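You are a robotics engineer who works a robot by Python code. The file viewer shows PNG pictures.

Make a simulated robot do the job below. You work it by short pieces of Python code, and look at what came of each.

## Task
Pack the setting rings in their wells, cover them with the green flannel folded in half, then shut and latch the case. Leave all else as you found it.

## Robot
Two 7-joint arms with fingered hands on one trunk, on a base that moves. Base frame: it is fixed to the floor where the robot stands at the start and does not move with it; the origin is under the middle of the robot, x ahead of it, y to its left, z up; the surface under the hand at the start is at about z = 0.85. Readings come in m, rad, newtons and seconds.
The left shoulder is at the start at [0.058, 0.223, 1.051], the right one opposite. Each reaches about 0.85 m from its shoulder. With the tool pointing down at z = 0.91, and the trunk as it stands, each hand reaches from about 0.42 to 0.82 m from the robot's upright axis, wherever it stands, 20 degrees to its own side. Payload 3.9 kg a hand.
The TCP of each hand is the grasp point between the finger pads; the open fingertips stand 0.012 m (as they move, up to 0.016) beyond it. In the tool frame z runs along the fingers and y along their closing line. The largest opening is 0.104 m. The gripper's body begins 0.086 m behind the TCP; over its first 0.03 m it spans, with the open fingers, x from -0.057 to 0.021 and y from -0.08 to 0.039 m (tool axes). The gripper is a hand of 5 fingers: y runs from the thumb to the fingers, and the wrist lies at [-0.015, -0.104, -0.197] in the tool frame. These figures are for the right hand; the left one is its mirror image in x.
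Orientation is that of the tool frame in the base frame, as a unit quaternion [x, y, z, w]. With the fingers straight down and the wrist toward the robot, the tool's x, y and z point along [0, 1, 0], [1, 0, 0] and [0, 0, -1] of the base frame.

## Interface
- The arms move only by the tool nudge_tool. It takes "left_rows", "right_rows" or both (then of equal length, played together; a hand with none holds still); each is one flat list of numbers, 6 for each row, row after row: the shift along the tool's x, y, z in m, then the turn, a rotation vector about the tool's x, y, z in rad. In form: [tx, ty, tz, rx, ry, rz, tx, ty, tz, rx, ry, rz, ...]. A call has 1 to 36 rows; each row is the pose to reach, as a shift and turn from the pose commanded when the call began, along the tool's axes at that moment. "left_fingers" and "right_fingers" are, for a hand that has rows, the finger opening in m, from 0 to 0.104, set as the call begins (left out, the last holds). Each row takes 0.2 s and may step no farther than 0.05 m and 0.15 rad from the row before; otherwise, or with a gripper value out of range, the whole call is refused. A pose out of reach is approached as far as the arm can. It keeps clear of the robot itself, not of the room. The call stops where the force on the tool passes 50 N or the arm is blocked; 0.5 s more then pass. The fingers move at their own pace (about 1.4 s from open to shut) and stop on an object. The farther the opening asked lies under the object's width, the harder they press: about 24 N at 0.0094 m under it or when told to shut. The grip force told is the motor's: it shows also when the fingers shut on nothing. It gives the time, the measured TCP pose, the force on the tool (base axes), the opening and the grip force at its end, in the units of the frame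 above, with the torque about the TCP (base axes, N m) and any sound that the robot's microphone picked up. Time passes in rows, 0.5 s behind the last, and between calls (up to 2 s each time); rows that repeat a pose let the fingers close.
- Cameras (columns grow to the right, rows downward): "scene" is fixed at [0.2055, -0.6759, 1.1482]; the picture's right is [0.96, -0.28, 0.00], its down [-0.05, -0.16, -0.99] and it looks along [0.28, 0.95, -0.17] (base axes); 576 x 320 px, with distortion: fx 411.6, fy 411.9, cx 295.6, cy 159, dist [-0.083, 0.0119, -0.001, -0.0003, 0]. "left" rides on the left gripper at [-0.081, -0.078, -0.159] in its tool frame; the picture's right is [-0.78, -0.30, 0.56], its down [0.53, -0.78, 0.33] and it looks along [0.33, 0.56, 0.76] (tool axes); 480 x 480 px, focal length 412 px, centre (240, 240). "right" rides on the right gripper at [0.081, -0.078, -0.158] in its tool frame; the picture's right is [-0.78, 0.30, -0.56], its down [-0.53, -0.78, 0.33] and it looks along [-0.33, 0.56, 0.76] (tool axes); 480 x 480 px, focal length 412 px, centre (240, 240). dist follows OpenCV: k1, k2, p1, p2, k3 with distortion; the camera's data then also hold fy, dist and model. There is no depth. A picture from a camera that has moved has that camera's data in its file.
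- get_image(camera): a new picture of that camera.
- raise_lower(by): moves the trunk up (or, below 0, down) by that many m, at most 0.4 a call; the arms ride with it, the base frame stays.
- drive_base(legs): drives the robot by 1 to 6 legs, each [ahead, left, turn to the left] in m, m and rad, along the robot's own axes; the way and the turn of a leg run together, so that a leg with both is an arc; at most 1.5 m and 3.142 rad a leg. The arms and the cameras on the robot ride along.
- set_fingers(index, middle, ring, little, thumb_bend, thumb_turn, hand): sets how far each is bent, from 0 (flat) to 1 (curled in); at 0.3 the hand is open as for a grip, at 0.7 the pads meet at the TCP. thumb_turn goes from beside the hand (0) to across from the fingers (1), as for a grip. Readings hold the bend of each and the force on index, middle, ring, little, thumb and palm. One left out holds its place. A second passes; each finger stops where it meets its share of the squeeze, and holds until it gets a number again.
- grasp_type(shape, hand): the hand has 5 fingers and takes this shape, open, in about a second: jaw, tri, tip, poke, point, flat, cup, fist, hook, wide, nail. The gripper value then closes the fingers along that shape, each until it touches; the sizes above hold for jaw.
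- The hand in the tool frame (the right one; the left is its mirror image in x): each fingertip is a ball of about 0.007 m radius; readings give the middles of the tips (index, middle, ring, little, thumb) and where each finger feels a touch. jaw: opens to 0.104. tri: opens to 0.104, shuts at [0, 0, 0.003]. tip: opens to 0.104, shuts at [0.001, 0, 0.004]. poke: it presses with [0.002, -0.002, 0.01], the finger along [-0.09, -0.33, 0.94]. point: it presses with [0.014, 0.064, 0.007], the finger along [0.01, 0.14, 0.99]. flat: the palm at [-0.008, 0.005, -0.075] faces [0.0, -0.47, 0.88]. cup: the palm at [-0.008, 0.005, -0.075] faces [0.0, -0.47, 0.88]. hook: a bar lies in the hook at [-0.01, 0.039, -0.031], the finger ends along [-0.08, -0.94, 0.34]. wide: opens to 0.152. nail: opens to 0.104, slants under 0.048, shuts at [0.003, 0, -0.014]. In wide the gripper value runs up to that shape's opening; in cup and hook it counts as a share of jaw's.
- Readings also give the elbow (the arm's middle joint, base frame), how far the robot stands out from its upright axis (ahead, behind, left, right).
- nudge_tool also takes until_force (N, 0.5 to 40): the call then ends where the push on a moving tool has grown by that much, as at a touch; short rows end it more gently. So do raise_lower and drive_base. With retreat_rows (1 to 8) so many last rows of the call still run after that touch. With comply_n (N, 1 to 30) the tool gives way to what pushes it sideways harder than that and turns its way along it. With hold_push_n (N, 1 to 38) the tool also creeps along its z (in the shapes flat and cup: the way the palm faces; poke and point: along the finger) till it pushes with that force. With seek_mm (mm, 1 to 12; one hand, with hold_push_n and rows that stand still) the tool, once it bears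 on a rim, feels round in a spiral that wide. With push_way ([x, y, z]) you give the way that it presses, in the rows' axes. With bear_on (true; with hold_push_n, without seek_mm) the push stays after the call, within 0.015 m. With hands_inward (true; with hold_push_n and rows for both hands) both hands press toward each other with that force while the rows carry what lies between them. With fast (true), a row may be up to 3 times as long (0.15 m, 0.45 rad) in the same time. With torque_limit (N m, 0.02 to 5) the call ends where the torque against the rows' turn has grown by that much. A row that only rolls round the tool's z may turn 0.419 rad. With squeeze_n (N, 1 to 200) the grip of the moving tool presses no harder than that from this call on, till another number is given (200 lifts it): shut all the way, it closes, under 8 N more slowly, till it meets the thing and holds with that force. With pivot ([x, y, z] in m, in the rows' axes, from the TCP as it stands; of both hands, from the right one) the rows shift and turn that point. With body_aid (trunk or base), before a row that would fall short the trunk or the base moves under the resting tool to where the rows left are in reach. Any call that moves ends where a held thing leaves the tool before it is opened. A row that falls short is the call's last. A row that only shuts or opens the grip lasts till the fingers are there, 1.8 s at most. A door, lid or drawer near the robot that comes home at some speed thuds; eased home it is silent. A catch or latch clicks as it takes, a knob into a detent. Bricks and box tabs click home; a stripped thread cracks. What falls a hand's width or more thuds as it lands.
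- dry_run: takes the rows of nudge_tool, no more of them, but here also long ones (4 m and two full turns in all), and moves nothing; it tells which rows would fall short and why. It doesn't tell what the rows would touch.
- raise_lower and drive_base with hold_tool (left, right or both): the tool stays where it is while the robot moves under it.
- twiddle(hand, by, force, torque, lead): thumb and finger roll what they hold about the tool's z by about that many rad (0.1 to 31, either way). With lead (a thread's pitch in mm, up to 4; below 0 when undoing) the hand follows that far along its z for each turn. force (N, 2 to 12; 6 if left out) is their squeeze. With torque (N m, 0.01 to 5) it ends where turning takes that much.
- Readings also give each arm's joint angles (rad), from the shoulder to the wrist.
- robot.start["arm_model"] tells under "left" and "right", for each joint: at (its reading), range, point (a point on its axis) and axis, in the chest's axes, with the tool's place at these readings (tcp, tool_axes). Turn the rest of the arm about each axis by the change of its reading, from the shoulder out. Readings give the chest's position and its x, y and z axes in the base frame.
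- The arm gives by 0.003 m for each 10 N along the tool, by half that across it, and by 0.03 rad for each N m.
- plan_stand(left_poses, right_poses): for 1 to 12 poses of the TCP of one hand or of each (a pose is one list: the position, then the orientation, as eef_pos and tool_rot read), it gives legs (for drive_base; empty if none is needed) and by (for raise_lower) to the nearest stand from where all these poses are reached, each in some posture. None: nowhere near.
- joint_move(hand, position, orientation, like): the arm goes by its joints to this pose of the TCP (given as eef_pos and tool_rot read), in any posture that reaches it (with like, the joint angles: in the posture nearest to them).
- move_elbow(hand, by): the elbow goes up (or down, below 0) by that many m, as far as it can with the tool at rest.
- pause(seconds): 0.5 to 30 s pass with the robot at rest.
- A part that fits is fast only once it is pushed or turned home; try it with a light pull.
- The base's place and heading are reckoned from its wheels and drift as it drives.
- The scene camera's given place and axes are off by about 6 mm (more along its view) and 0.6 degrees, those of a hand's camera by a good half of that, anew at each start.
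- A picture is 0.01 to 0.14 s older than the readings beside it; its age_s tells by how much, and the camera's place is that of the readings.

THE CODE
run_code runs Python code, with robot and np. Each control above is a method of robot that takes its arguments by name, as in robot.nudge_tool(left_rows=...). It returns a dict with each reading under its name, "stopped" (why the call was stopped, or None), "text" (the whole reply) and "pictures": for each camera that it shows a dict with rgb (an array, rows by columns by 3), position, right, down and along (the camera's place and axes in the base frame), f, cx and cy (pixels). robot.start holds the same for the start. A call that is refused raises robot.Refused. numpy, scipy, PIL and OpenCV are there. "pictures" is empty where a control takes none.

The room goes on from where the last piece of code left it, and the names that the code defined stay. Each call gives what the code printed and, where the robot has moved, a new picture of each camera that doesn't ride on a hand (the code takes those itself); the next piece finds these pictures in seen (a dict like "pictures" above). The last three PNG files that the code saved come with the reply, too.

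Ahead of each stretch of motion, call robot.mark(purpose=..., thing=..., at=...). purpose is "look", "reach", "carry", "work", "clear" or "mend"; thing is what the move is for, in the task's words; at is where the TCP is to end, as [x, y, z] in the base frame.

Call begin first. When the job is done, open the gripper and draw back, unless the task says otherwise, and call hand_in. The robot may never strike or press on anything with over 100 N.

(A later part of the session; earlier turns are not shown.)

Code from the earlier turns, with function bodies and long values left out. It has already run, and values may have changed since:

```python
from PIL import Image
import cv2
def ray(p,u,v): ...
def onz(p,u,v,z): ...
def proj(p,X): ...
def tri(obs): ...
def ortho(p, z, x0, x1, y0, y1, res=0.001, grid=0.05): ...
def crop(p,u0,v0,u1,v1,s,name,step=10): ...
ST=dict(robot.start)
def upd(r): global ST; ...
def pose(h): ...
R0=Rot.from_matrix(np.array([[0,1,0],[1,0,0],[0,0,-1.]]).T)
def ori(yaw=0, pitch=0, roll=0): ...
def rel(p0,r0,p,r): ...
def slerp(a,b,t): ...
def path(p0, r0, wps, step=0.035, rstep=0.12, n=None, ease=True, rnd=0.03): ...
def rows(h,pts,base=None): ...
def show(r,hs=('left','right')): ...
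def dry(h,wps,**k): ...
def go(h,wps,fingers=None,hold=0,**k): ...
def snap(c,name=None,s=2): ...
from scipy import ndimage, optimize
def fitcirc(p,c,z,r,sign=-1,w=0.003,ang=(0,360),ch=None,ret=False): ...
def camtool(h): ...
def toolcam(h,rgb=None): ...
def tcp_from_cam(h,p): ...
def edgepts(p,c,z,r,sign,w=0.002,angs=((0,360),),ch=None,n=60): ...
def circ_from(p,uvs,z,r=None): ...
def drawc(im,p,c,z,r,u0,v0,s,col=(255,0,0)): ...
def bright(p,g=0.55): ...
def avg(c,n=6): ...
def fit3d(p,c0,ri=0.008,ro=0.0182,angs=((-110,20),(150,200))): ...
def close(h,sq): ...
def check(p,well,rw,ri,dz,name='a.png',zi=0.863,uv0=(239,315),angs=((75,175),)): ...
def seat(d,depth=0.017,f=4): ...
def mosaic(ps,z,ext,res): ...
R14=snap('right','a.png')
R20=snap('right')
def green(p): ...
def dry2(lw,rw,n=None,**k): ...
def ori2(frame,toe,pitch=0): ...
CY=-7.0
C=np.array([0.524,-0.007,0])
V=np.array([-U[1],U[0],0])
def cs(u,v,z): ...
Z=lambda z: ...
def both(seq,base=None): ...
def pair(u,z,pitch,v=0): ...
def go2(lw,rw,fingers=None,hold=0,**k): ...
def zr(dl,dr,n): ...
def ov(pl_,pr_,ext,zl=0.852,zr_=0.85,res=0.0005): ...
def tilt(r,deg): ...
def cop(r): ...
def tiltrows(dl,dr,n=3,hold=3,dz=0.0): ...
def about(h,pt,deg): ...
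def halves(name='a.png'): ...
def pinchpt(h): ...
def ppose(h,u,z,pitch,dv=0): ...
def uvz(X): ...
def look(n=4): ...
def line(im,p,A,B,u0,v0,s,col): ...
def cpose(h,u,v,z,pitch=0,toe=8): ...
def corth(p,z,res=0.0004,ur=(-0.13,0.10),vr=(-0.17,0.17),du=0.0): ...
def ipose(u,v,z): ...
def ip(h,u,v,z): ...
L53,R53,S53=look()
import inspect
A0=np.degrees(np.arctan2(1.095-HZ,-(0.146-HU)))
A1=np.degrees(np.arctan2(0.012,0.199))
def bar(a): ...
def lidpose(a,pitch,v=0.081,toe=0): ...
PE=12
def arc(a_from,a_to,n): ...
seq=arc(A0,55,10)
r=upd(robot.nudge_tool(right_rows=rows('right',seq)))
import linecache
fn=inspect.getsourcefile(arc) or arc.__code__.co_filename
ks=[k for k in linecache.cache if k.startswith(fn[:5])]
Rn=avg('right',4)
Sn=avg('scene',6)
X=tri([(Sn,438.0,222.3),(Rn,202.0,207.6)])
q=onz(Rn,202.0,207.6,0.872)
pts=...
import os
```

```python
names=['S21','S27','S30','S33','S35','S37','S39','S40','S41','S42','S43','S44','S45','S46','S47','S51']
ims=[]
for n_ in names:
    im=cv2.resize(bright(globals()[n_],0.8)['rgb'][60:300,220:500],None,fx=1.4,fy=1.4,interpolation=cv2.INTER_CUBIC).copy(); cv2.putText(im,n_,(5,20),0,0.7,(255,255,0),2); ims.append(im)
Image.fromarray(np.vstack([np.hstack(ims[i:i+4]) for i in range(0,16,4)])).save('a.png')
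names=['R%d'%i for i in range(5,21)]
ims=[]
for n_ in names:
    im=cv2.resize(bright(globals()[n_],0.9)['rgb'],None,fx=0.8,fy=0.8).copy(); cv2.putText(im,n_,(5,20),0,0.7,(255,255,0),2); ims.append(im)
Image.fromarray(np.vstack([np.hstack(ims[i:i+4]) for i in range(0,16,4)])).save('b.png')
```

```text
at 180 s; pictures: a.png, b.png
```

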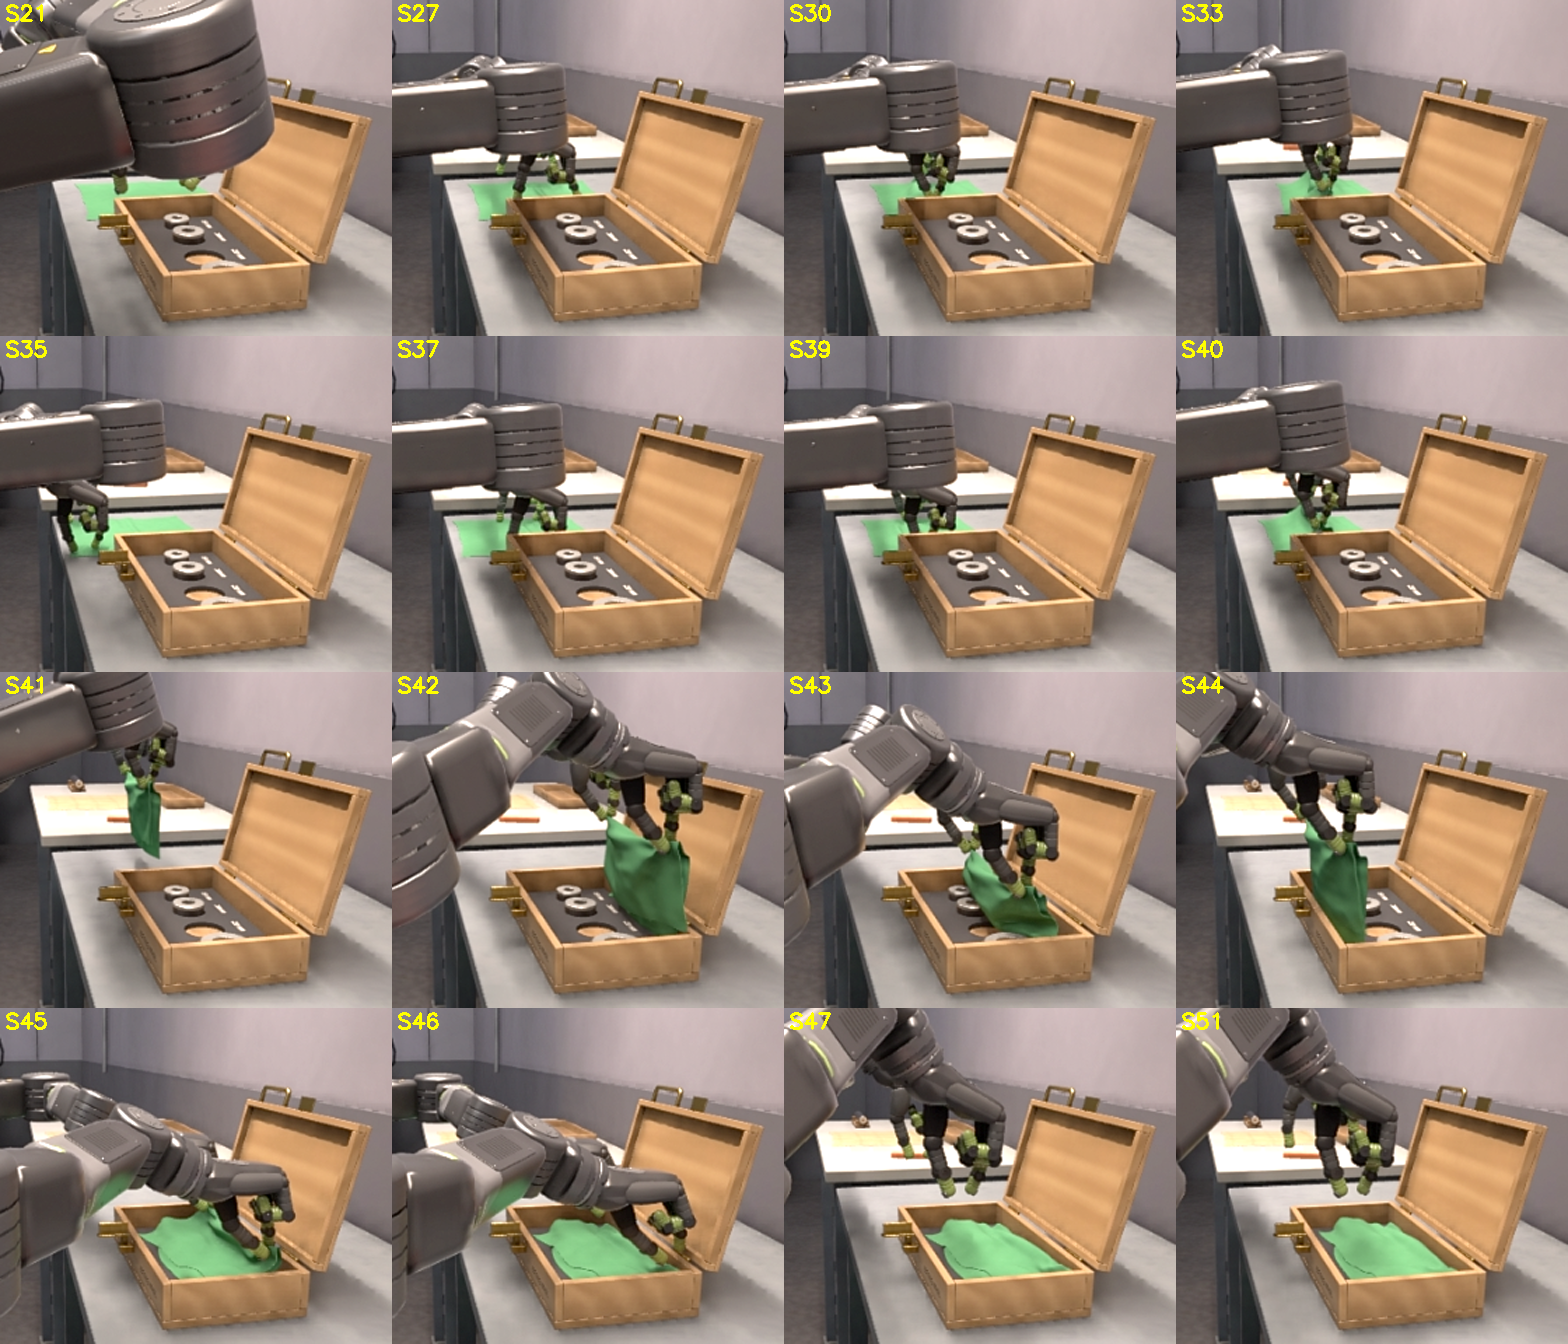

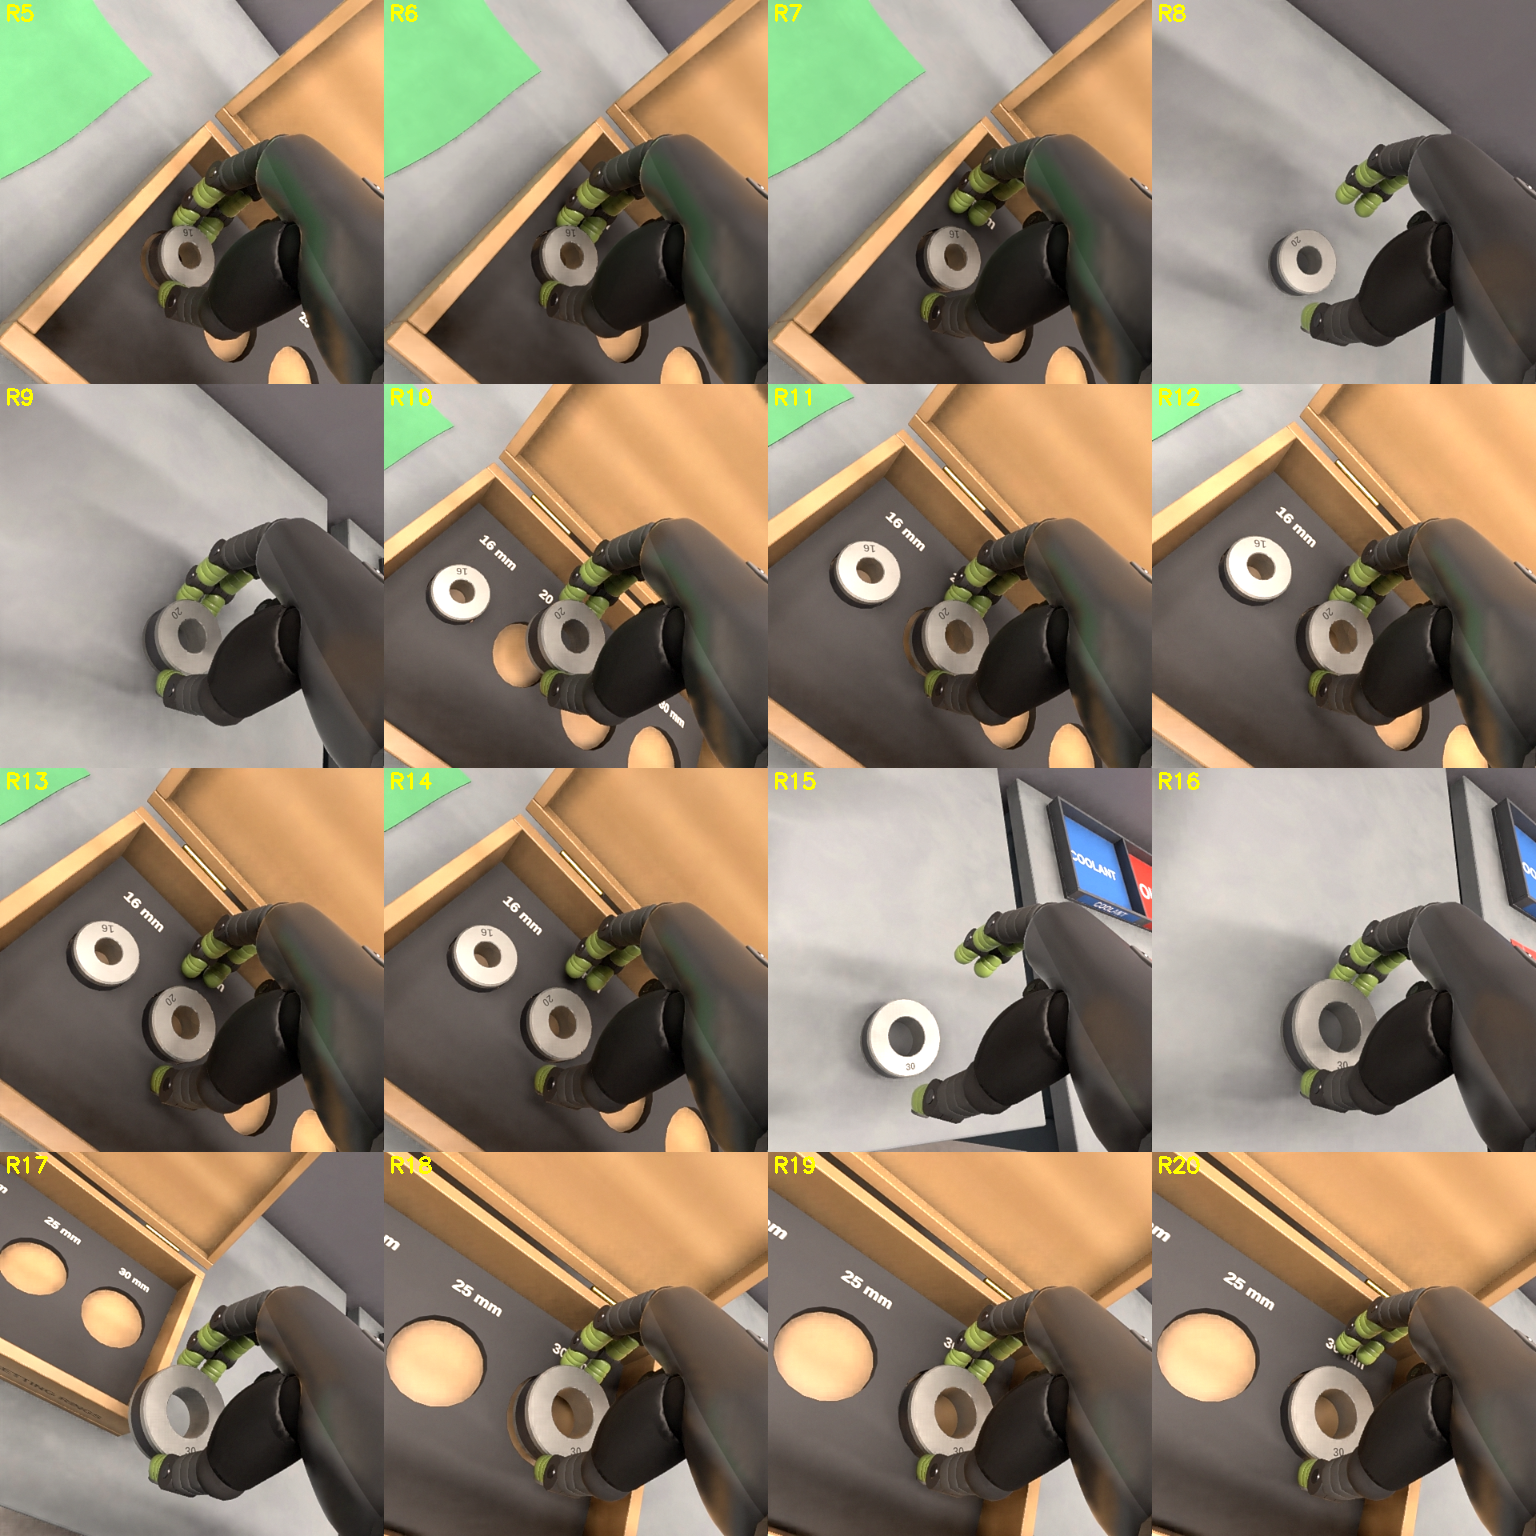

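```python
RG=(0.190,0.058)
def sh(t): return t.split('\n')[0][:330]
for toe in (-30,-45,-60,-75):
  for pit in (0,15,30):
    R_=ori(CY+toe,pit)
    seq=[(cs(0.10,0.30,1.0),R_),(cs(RG[0],RG[1]+0.05,0.93),R_),(cs(*RG,0.92),R_),(cs(*RG,0.865),R_)]
    print(toe,pit,sh(robot.dry_run(left_rows=rows('left',seq))['text']))
im=np.hstack([corth(bright(R53,0.9),0.878,ur=(-0.10,0.10),vr=(-0.16,0.16),du=0.0035),corth(bright(R20,0.9),0.8695-0.005,ur=(-0.10,0.10),vr=(-0.16,0.16),du=0.0035)])
im2=np.hstack([corth(bright(L53,0.9),0.878,ur=(-0.10,0.10),vr=(-0.16,0.16)),corth(bright(R14,0.9),0.8695-0.005,ur=(-0.10,0.10),vr=(-0.16,0.16),du=0.0035)])
Image.fromarray(np.vstack([im,im2])).save('a.png')
names=['L47','L51','L52','L53','R47','R51','R52','R53']
ims=[]
for n_ in names:
    im=bright(globals()[n_],0.9)['rgb'].copy(); cv2.putText(im,n_,(5,20),0,0.7,(255,255,0),2); ims.append(im)
Image.fromarray(np.vstack([np.hstack(ims[i:i+4]) for i in range(0,8,4)])).save('b.png')
names=['L27','L28','L29','L30','L33','L37','L38','L39','L40','L41','L44','L45']
ims=[]
for n_ in names:
    im=cv2.resize(bright(globals()[n_],0.9)['rgb'][180:480,100:400],None,fx=1.5,fy=1.5).copy(); cv2.putText(im,n_,(5,20),0,0.7,(255,255,0),2); ims.append(im)
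Image.fromarray(np.vstack([np.hstack(ims[i:i+4]) for i in range(0,12,4)])).save('c.png')
```

```text
-30 0 left hand would fall short: row 3, 4 (row 3: the arm is stretched; short by 0.042 m and 0.0 rad; the last pose is in reach with the trunk moved by -0.05 m; with body_aid the robot looks for a place from which the rows are in reach)
-30 15 every row is in reach
-30 30 every row is in reach
-45 0 left hand would fall short: row 2, 3, 4 (row 2: the arm is stretched; short by 0.023 m and 0.0 rad; the last pose is in reach with the trunk moved by -0.1 m; with body_aid the robot looks for a place from which the rows are in reach)
-45 15 every row is in reach
-45 30 every row is in reach
-60 0 left hand would fall short: row 2, 3, 4 (row 2: the arm is stretched; short by 0.063 m and 0.0 rad; no clear posture reaches the last pose from here; it does with the base 0.1 m ahead and 0.0 to the left; it does with the tool turned by [-0.192, -0.489, 0.0] rad about the base axes; with body_aid the robot looks for a place from
-60 15 left hand would fall short: row 3, 4 (row 3: joint 4 at its end (1 is at the shoulder); short by 0.05 m and 0.0 rad; the last pose is in reach with the trunk moved by -0.05 m; with body_aid the robot looks for a place from which the rows are in reach)
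-60 30 every row is in reach
-75 0 left hand would fall short: row 2, 3, 4 (row 2: the arm is stretched; short by 0.125 m and 0.0 rad; no clear posture reaches the last pose from here; it does with the base 0.1 m ahead and 0.0 to the left and the trunk moved by -0.15; with body_aid the robot looks for a place from which the rows are in reach)
-75 15 left hand would fall short: row 2, 3, 4 (row 2: the arm is stretched; short by 0.078 m and 0.0 rad; the last pose is in reach with the trunk moved by -0.15 m; with body_aid the robot looks for a place from which the rows are in reach)
-75 30 left hand would fall short: row 2, 3, 4 (row 2: joint 4 at its end (1 is at the shoulder); short by 0.05 m and 0.0 rad; the last pose is in reach with the trunk moved by -0.1 m; with body_aid the robot looks for a place from which the rows are in reach)
at 180 s; pictures: scene, a.png, b.png, c.png
```

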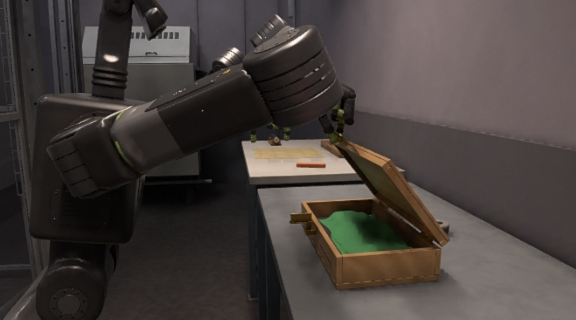

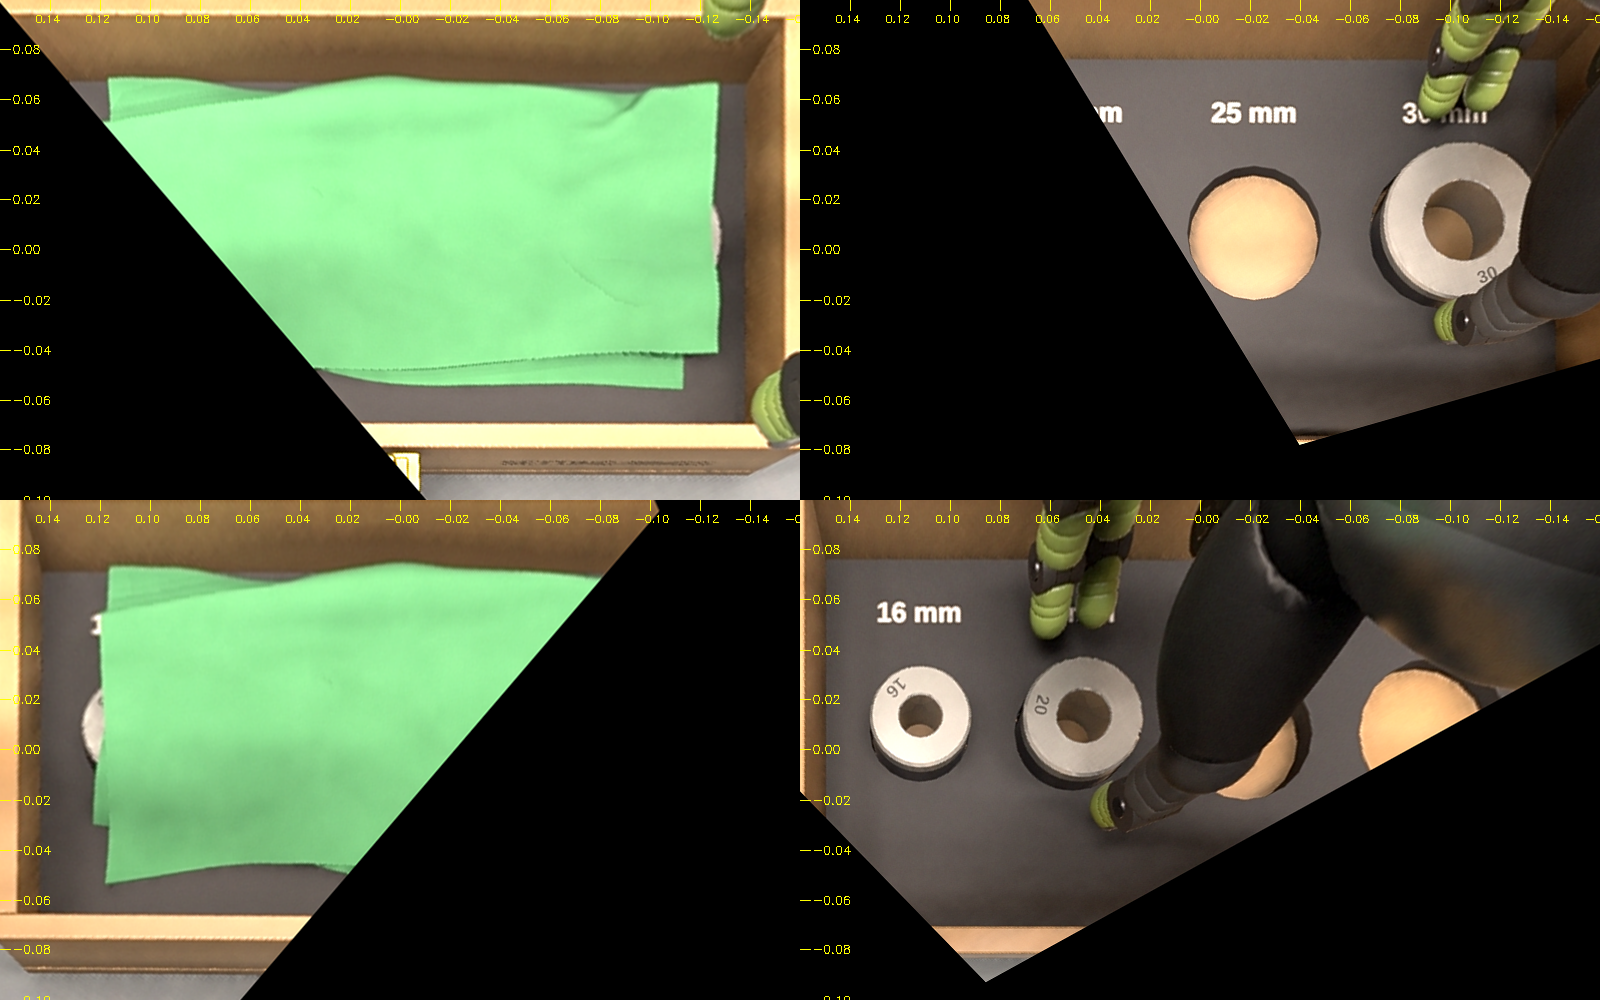

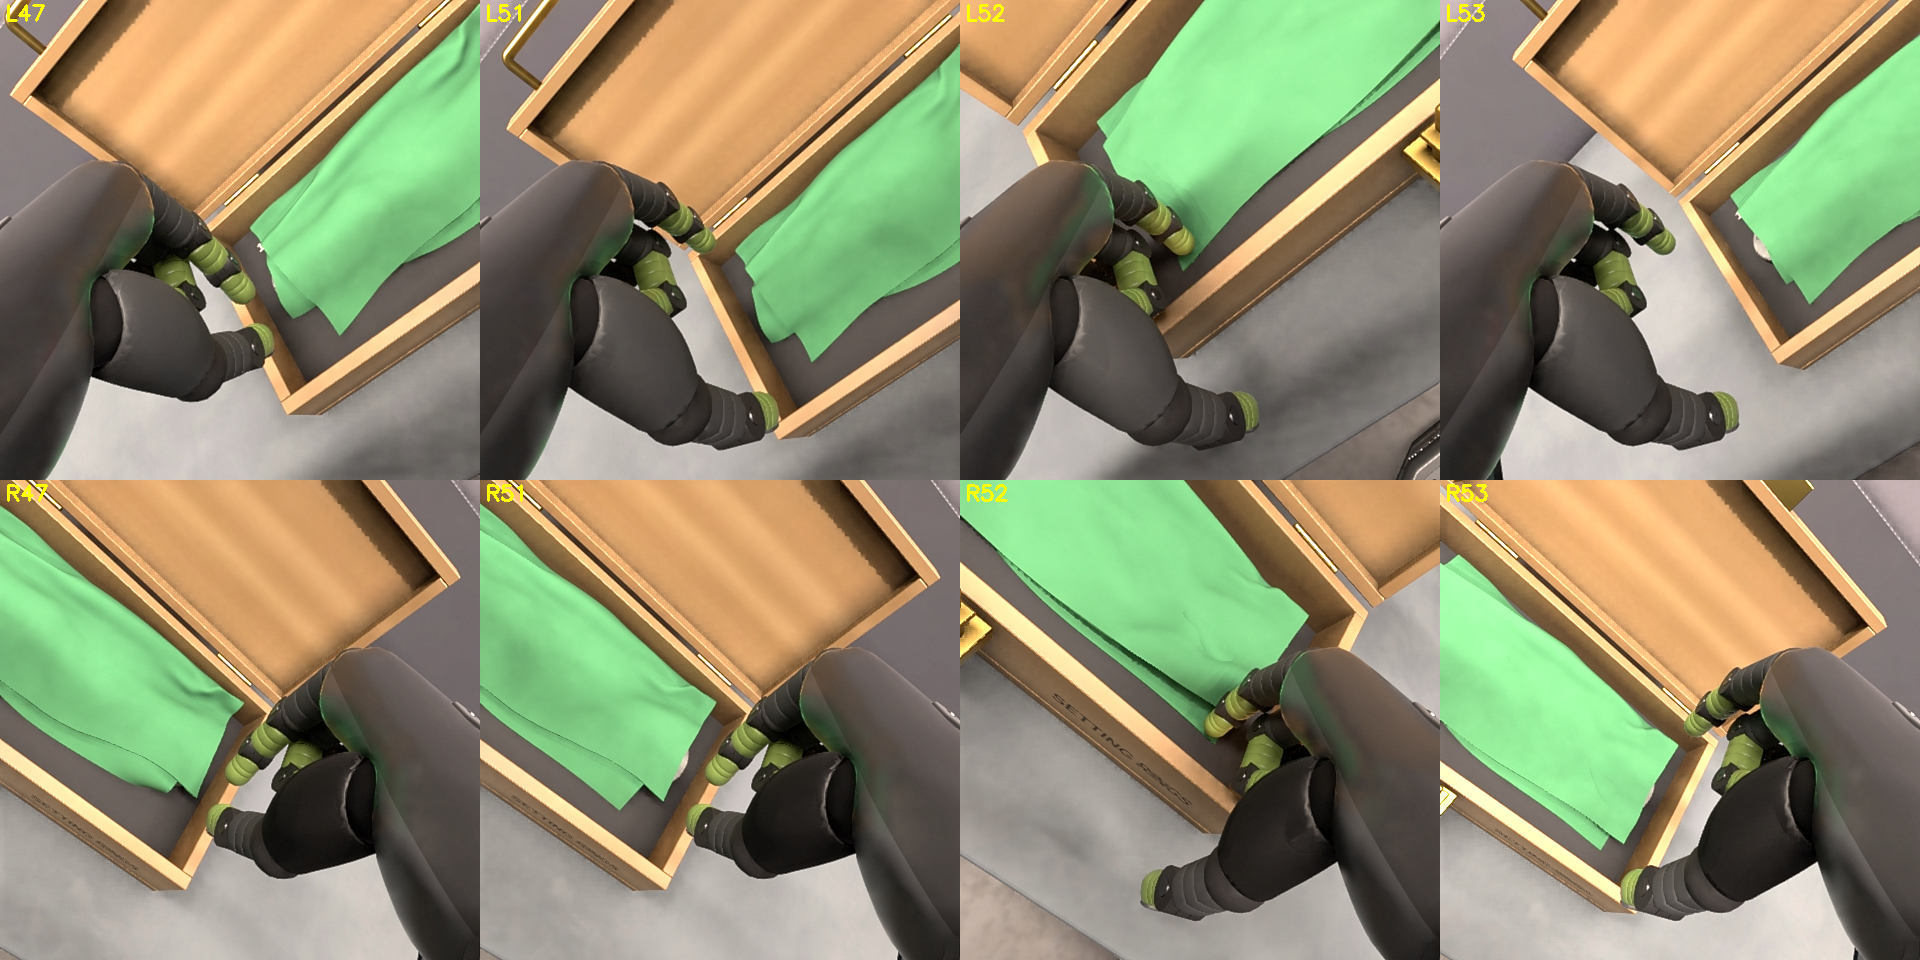

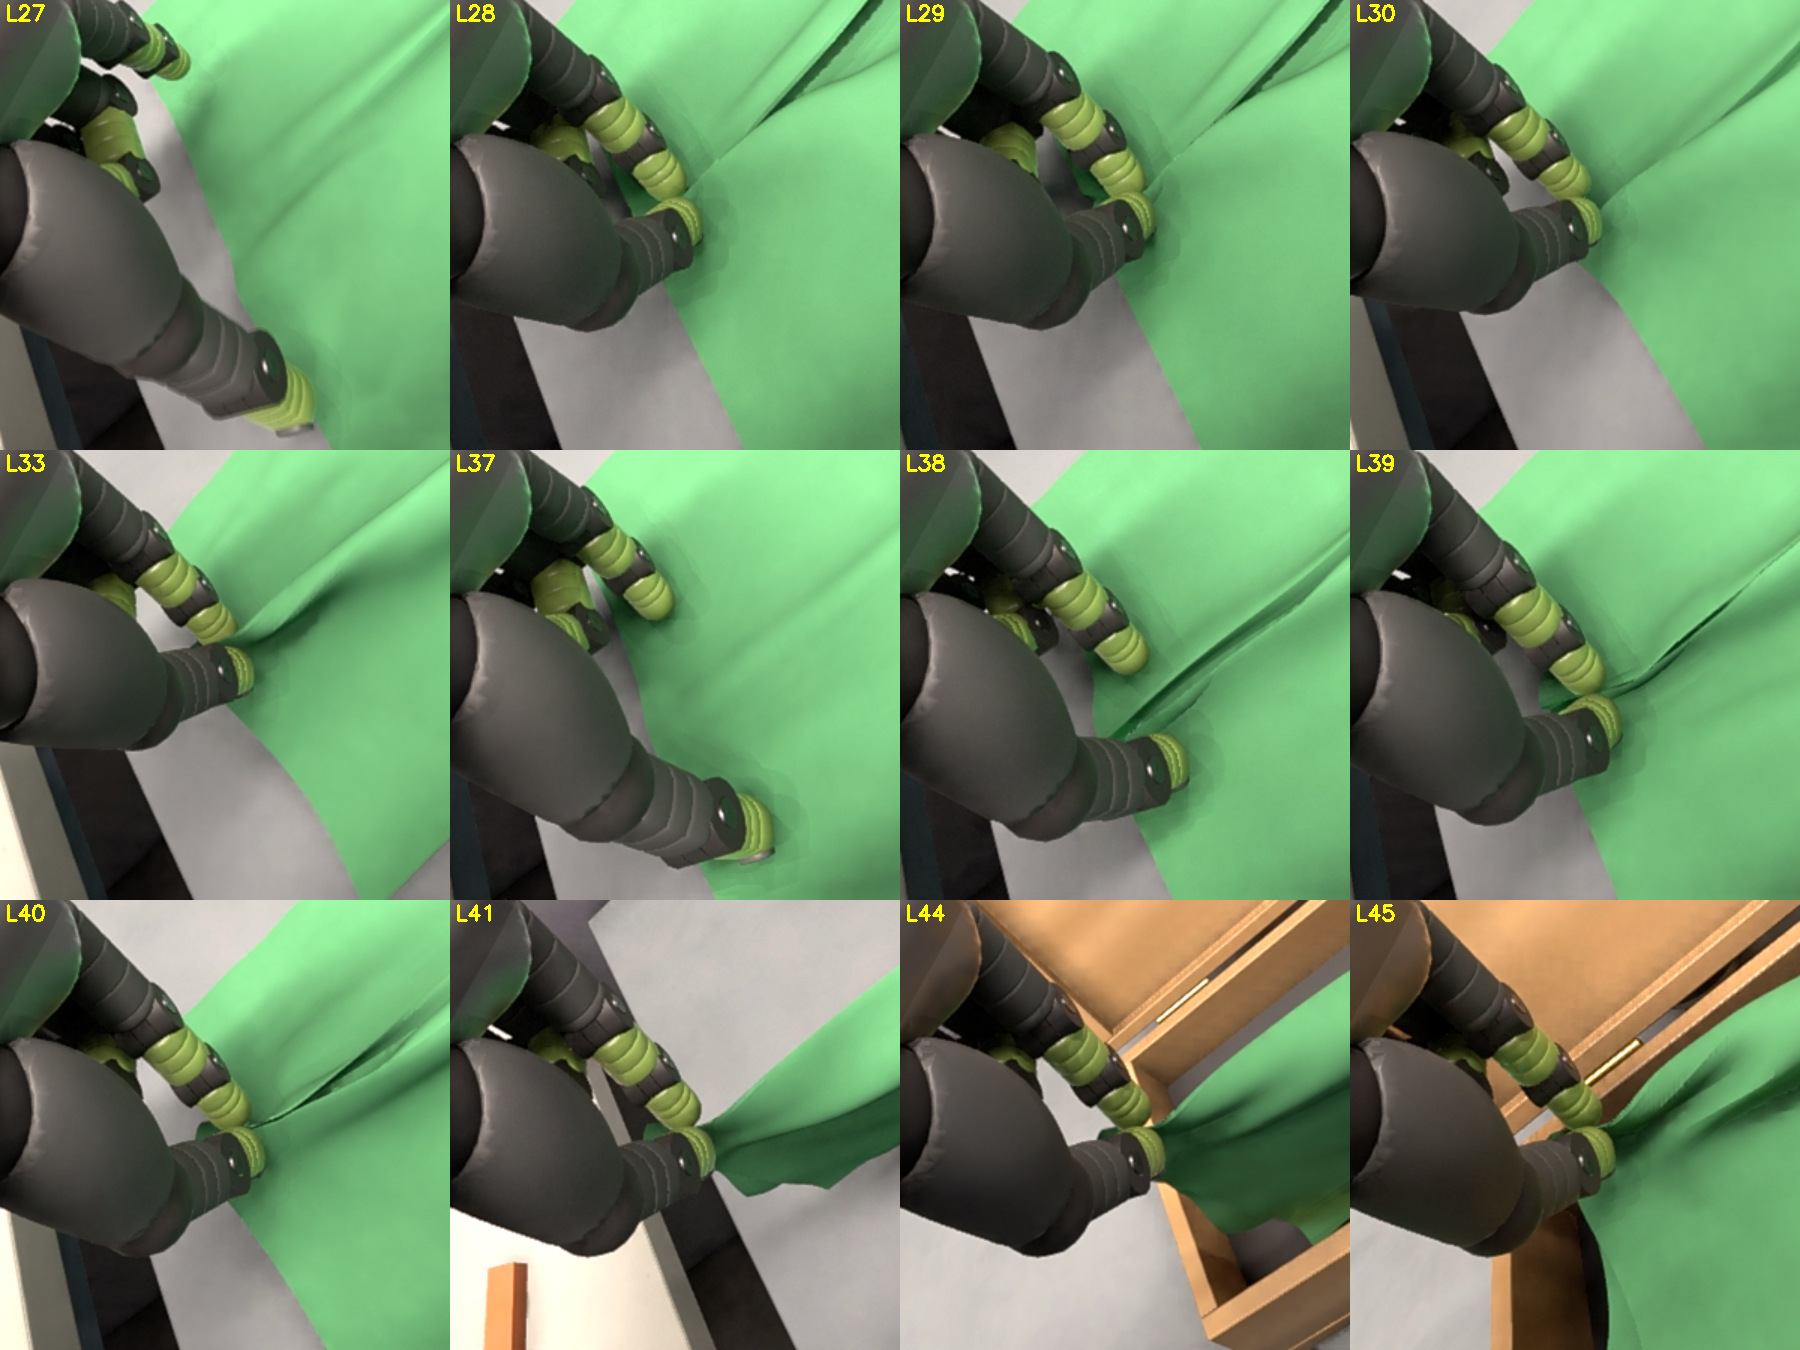

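```python
p,R_=pose('right')
crop(Rn,140,230,280,350,8,'a.png',step=5)
crop(bright(Sn,0.8),315,115,400,175,12,'b.png',step=5)
def lp(h,a,pitch,toe,v=0.081,bt=(0,-0.002,-0.007)):
    u,z=bar(a); Rr=ori2(CY,toe,pitch); return (cs(u,v,z)-Rr.apply(bt),Rr)
wait=(cs(-0.02,-0.33,0.98),ori2(CY,8,0))
# right: lid down, ring, wait
seq=[lidpose(30,9),lidpose(A1,12),(cs(-0.11,0.081,0.97),ori2(CY,0,8)),(cs(0.05,0.07,0.98),ori2(CY,5,0)),(cs(*RG,0.92),ori2(CY,8,0)),(cs(*RG,0.868),ori2(CY,8,0)),(cs(*RG,0.97),ori2(CY,8,0)),wait]
print('right',sh(robot.dry_run(right_rows=rows('right',seq))['text']))
for toe in (-10,-20,-30):
  for p0 in (0,10,20):
    ls=[pose('left'),(cs(-0.11,0.081,0.96),ori2(CY,toe,12))]+[lp('left',a,12+(p0-12)*(a-A1)/(A0-A1),toe) for a in np.linspace(A1,A0,9)]
    ls+=[(ls[-1][0]+Z(0.04),ls[-1][1]),(cs(0.02,0.0,1.10),ori2(CY,-15,0)),(cs(0.006,-0.11,0.94),ori2(CY,-15,0)),(cs(0.006,-0.11,0.897),ori2(CY,-15,0))]
    t=robot.dry_run(left_rows=rows('left',ls),right_rows=rows('right',[wait]*len(ls)))['text']
    print(toe,p0,[x[:260] for x in t.split('\n') if 'fingertips' not in x])
```

```text
right every row is in reach
-10 0 ['left hand would fall short: row 11, 12, 13, 14, 15 (row 11: the arm is stretched; short by 0.008 m and 0.0 rad; no clear posture reaches the last pose from here; it does with the base 0.0 m ahead and -0.1 to the left; it does with the tool turned by [-0.105, -']
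-10 10 ["left hand would fall short: row 14, 15 (row 14: the arm would meet the robot's body; short by 0.072 m and 0.0 rad; no clear posture reaches the last pose from here; it does with the base 0.0 m ahead and -0.1 to the left; it does with the tool turned by [-0.105"]
-10 20 ["left hand would fall short: row 14, 15 (row 14: the arm would meet the robot's body; short by 0.072 m and 0.0 rad; no clear posture reaches the last pose from here; it does with the base 0.0 m ahead and -0.1 to the left; it does with the tool turned by [-0.105"]
-20 0 ['left hand would fall short: row 11, 12, 13, 14, 15 (row 11: the arm is stretched; short by 0.007 m and 0.0 rad; no clear posture reaches the last pose from here; it does with the base 0.0 m ahead and -0.1 to the left; it does with the tool turned by [-0.105, -']
-20 10 ["left hand would fall short: row 14, 15 (row 14: the arm would meet the robot's body; short by 0.071 m and 0.0 rad; no clear posture reaches the last pose from here; it does with the base 0.0 m ahead and -0.1 to the left; it does with the tool turned by [-0.105"]
-20 20 ["left hand would fall short: row 14, 15 (row 14: the arm would meet the robot's body; short by 0.072 m and 0.0 rad; no clear posture reaches the last pose from here; it does with the base 0.0 m ahead and -0.1 to the left; it does with the tool turned by [-0.105"]
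-30 0 ['left hand would fall short: row 11, 12, 13, 14, 15 (row 11: the arm is stretched; short by 0.01 m and 0.0 rad; no clear posture reaches the last pose from here; it does with the base 0.0 m ahead and -0.1 to the left; it does with the tool turned by [-0.105, -0']
-30 10 ["left hand would fall short: row 14, 15 (row 14: the arm would meet the robot's body; short by 0.071 m and 0.0 rad; no clear posture reaches the last pose from here; it does with the base 0.0 m ahead and -0.1 to the left; it does with the tool turned by [-0.105"]
-30 20 ["left hand would fall short: row 14, 15 (row 14: the arm would meet the robot's body; short by 0.072 m and 0.0 rad; no clear posture reaches the last pose from here; it does with the base 0.0 m ahead and -0.1 to the left; it does with the tool turned by [-0.105"]
at 180 s; pictures: scene, a.png, b.png
```

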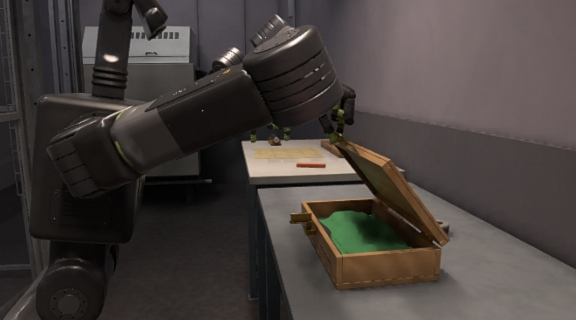

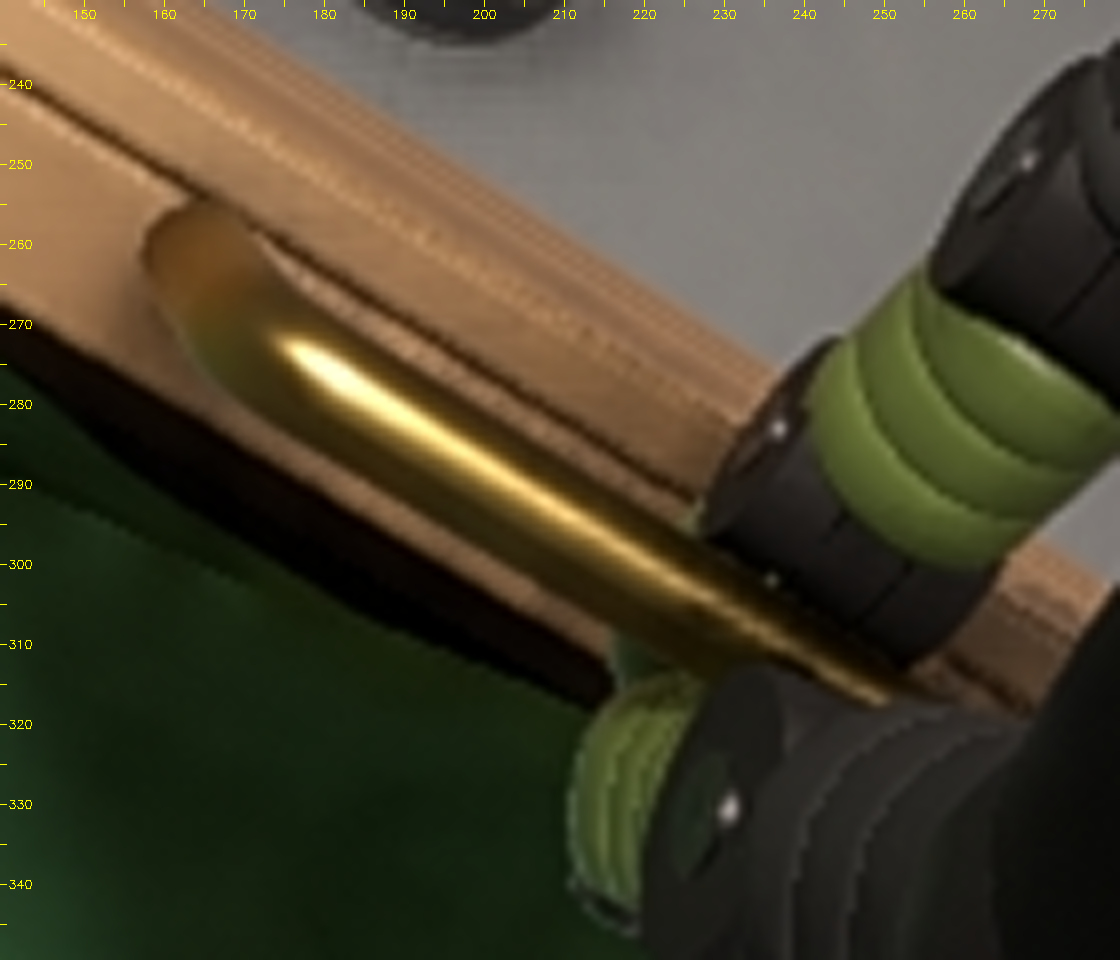

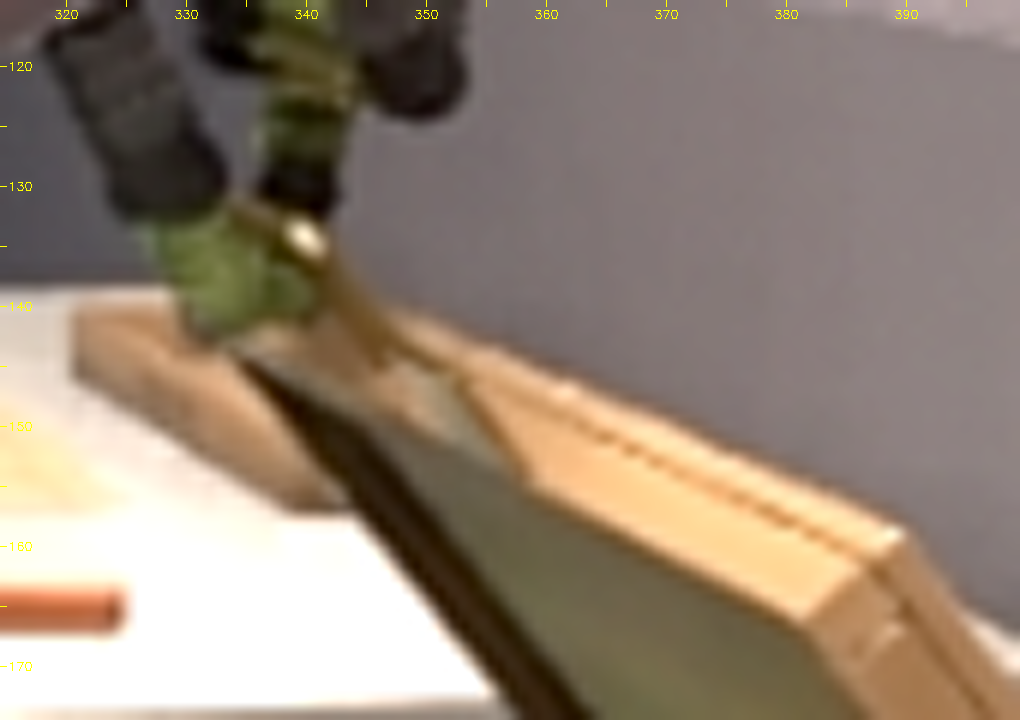

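```python
def onv(p,u,v,vv):
    a=onz(p,u,v,0.9); o=np.array(p['position']); d=a-o
    t=(vv-(o-C)@V)/(d@V); return uvz(o+t*d)
im1=crop(bright(S53,0.8),420,130,500,260,8,'a.png',step=5); im2=crop(bright(Sn,0.8),370,130,460,260,8,'a.png',step=5)
Image.fromarray(np.hstack([im1,im2])).save('a.png')
for n_ in ('R8','R9','R11','R12','R13','R15','R16','R18','R19','R20'):
    t,tr=tcp_from_cam('right',globals()[n_]); e=(tr*R0.inv()).as_euler('ZXY',degrees=True); print(n_,t,uvz(t),np.round(e,1))
for nm,(a,b) in dict(front_rim=(381.3,166),front_top=(389.7,159),back_rim=(441.7,246),back_top=(449.4,240),case_back=(440.6,248.3),case_front=(335.5,257)).items(): print(nm,onv(Sn,a,b,-0.153))
print('bar right corner',onv(Sn,340,134.6,0.043),onv(S53,425.4,118.2,0.043))
```

```text
R8 [ 0.575  -0.321   0.9112] [ 0.0889 -0.3054  0.9112] [-12.    0.3   0.2]
R9 [ 0.5787 -0.3237  0.8644] [ 0.0929 -0.3076  0.8644] [-12.   -0.2  -0.1]
R11 [0.5401 0.0416 0.8907] [0.0101 0.0502 0.8907] [ 4.5  0.  -0. ]
R12 [0.5394 0.0424 0.8813] [0.0093 0.0509 0.8813] [ 4.5 -0.   0.1]
R13 [0.54   0.0424 0.8812] [0.0099 0.051  0.8812] [ 4.5 -0.  -0. ]
R15 [ 0.406  -0.2903  0.9401] [-0.0826 -0.2956  0.9401] [-31.8   0.2   0. ]
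R16 [ 0.4125 -0.2921  0.8681] [-0.076  -0.2965  0.8681] [-24.1  -0.3   0.5]
R18 [ 0.5273 -0.104   0.8911] [ 0.0151 -0.0959  0.8911] [-8.2 -0.1 -0.3]
R19 [ 0.525  -0.1039  0.8814] [ 0.0128 -0.0961  0.8814] [-8.1 -0.2 -0.3]
R20 [ 0.5258 -0.105   0.8846] [ 0.0137 -0.097   0.8846] [-8.2 -0.2 -0.3]
front_rim [-0.0193 -0.153   1.0414]
front_top [-0.0069 -0.153   1.0512]
back_rim [ 0.0847 -0.153   0.9127]
back_top [ 0.0971 -0.153   0.9216]
case_back [ 0.0831 -0.153   0.9091]
case_front [-0.0845 -0.153   0.908 ]
bar right corner [-0.0267  0.043   1.0659] [0.1454 0.043  1.0953]
at 180 s; pictures: a.png
```

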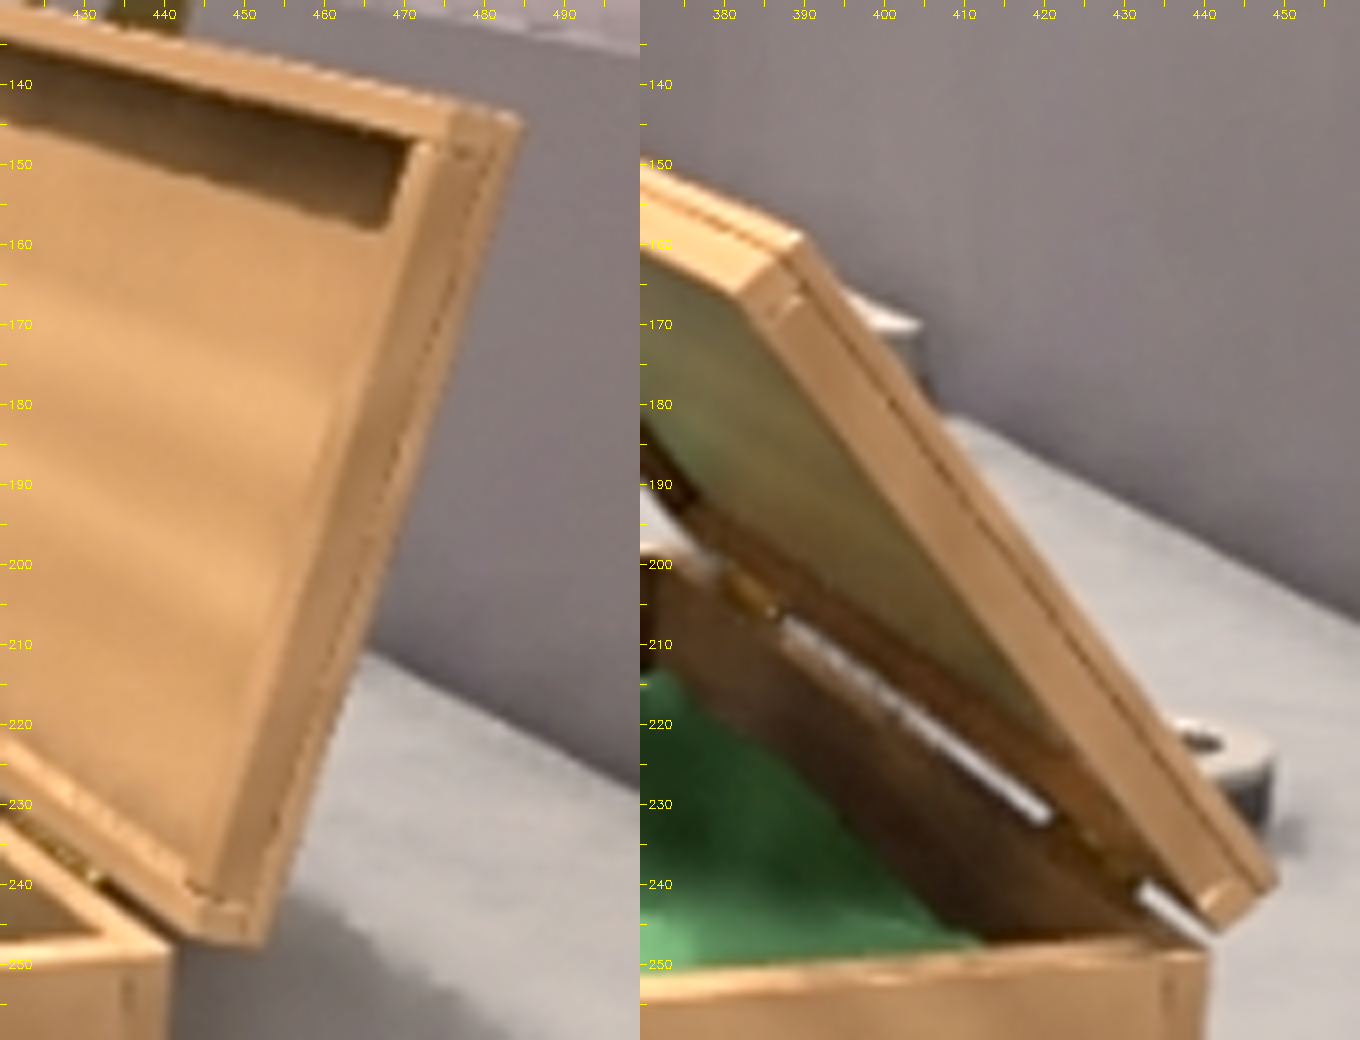

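```python
P1=np.array([onv(S53,a,b,-0.153)[[0,2]] for a,b in [(475.8,142.7),(484.7,144.5),(444,246.5),(452.5,247.7)]])
P2=np.array([onv(Sn,a,b,-0.153)[[0,2]] for a,b in [(381.3,166),(389.7,159),(441.7,246),(449.4,240)]])
def rot2(P,h,th): c,s=np.cos(th),np.sin(th); return (P-h)@np.array([[c,s],[-s,c]])+h
s_=optimize.least_squares(lambda x:(rot2(P1,x[:2],x[2])-P2).ravel(),[0.088,0.904,0.9]); print(s_.x,np.degrees(s_.x[2]),np.abs(s_.fun).max())
ang=np.degrees(np.arctan2(*( (P2[0]-P2[2])[::-1]*[1,-1]))); print('lid angle now',ang)
print('shut corners',rot2(P2,s_.x[:2],np.radians(ang)),'shut bar',rot2(np.array([[-0.0267,1.0659]]),s_.x[:2],np.radians(ang)))
print(ST['stands out'],ST['robot x, y, heading'])
def shifted(seq,d): return [(p_-np.array([d[0],d[1],0]),r_) for p_,r_ in seq]
for d in [(-0.02,-0.12),(-0.02,-0.18),(-0.04,-0.15)]:
    ls=[(cs(-0.11,0.081,0.96),ori2(CY,-8,12))]*2+[lp('left',a,12+(5-12)*(a-A1)/(A0-A1),-8) for a in np.linspace(A1,A0,7)]
    ls+=[(ls[-1][0]+Z(0.04),ls[-1][1]),(cs(0.0,0.0,1.10),ori2(CY,-10,0)),(cs(0.006,-0.11,0.94),ori2(CY,-10,0)),(cs(0.006,-0.11,0.897),ori2(CY,-10,0)),(cs(0.006,0.0,1.0),ori2(CY,-20,0))]+[(cs(0.006,0.12,0.985),ori2(CY,-25,0))]*4
    rs=[(cs(-0.02,-0.36,0.98),ori2(CY,8,0))]*(len(ls)-2)+[(cs(0.008,-0.02,0.93),ori2(CY,15,0)),(cs(0.008,-0.02,0.885),ori2(CY,15,0))]
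    ls=shifted(ls,d); ls[0]=pose('left')
    t=robot.dry_run(left_rows=rows('left',ls),right_rows=rows('right',shifted(rs,d)))['text']
    print(d,[x[:300] for x in t.split('\n') if 'fingertips' not in x])
```

```text
[0.0864 0.9083 0.9296] 53.26098515971078 0.000584464657518935
lid angle now 51.05898772397837
shut corners [[-0.0835  0.9097]
 [-0.0833  0.9255]
 [ 0.082   0.9097]
 [ 0.0828  0.925 ]] shut bar [[-0.1072  0.9194]]
[0.522, 0.421, 0.574, 0.46] [0.0218, 0.182, -0.002]
(-0.02, -0.12) ['every row is in reach']
(-0.02, -0.18) ['every row is in reach']
(-0.04, -0.15) ['every row is in reach']
at 180 s; pictures: scene
```

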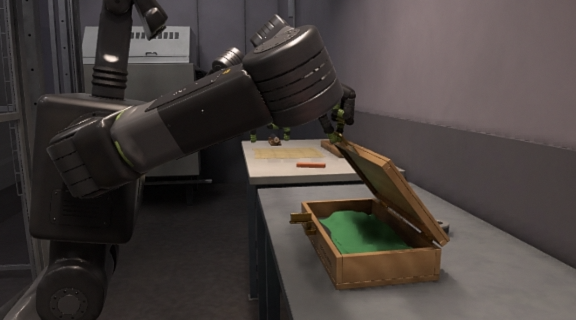

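```python
HU,HZ,BR=0.087,0.905,0.1935
BT=np.array([0,-0.0027,-0.0045])
angs=[52,48.5,43.5,37.5,31,24.5,18.5,13.5,9.5,6.8,5.0,3.6,2.4,1.3]
seq=[lidpose(a,6+6*min(1,(53.6-a)/45)) for a in angs]
robot.mark(purpose='mend',thing='case lid, lowered to reach the hidden 25 mm ring',at=[float(x) for x in seq[-1][0]])
r=upd(robot.nudge_tool(right_rows=rows('right',seq))); show(r,('right',))
print(uvz(pose('right')[0]),uvz(seq[-1][0]),r['right_fingertips'])
Ln,Rn,Sn=look()
crop(bright(Sn,0.8),270,150,470,300,6,'a.png',step=10)
```

```text
t 183.1 stopped: None
right pos [0.4309, 0.0865, 0.9089] yaw/roll/pitch [-6.9 -0.  12. ] F [2.6, -0.3, -0.6] w 0.0 grip 10.0 ff [13.6, 0.1, 0.0, 0.1, 12.9, 0.0]
right_touch [[0.0019, -0.0005, -0.0026], None, None, None, [0.0005, -0.0036, -0.0027]]
[-0.1038  0.0815  0.9089] [-0.1029  0.081   0.9055] [[0.0017, 0.0022, 0.0038], [-0.0088, -0.0028, -0.0591], [-0.0246, -0.005, -0.0642], [-0.0364, -0.0052, -0.0705], [0.0004, -0.0081, 0.0032]]
pos spread [0. 0. 0.]
pos spread [0. 0. 0.]
pos spread [0. 0. 0.]
at 183 s; pictures: scene, b.png, a.png
```

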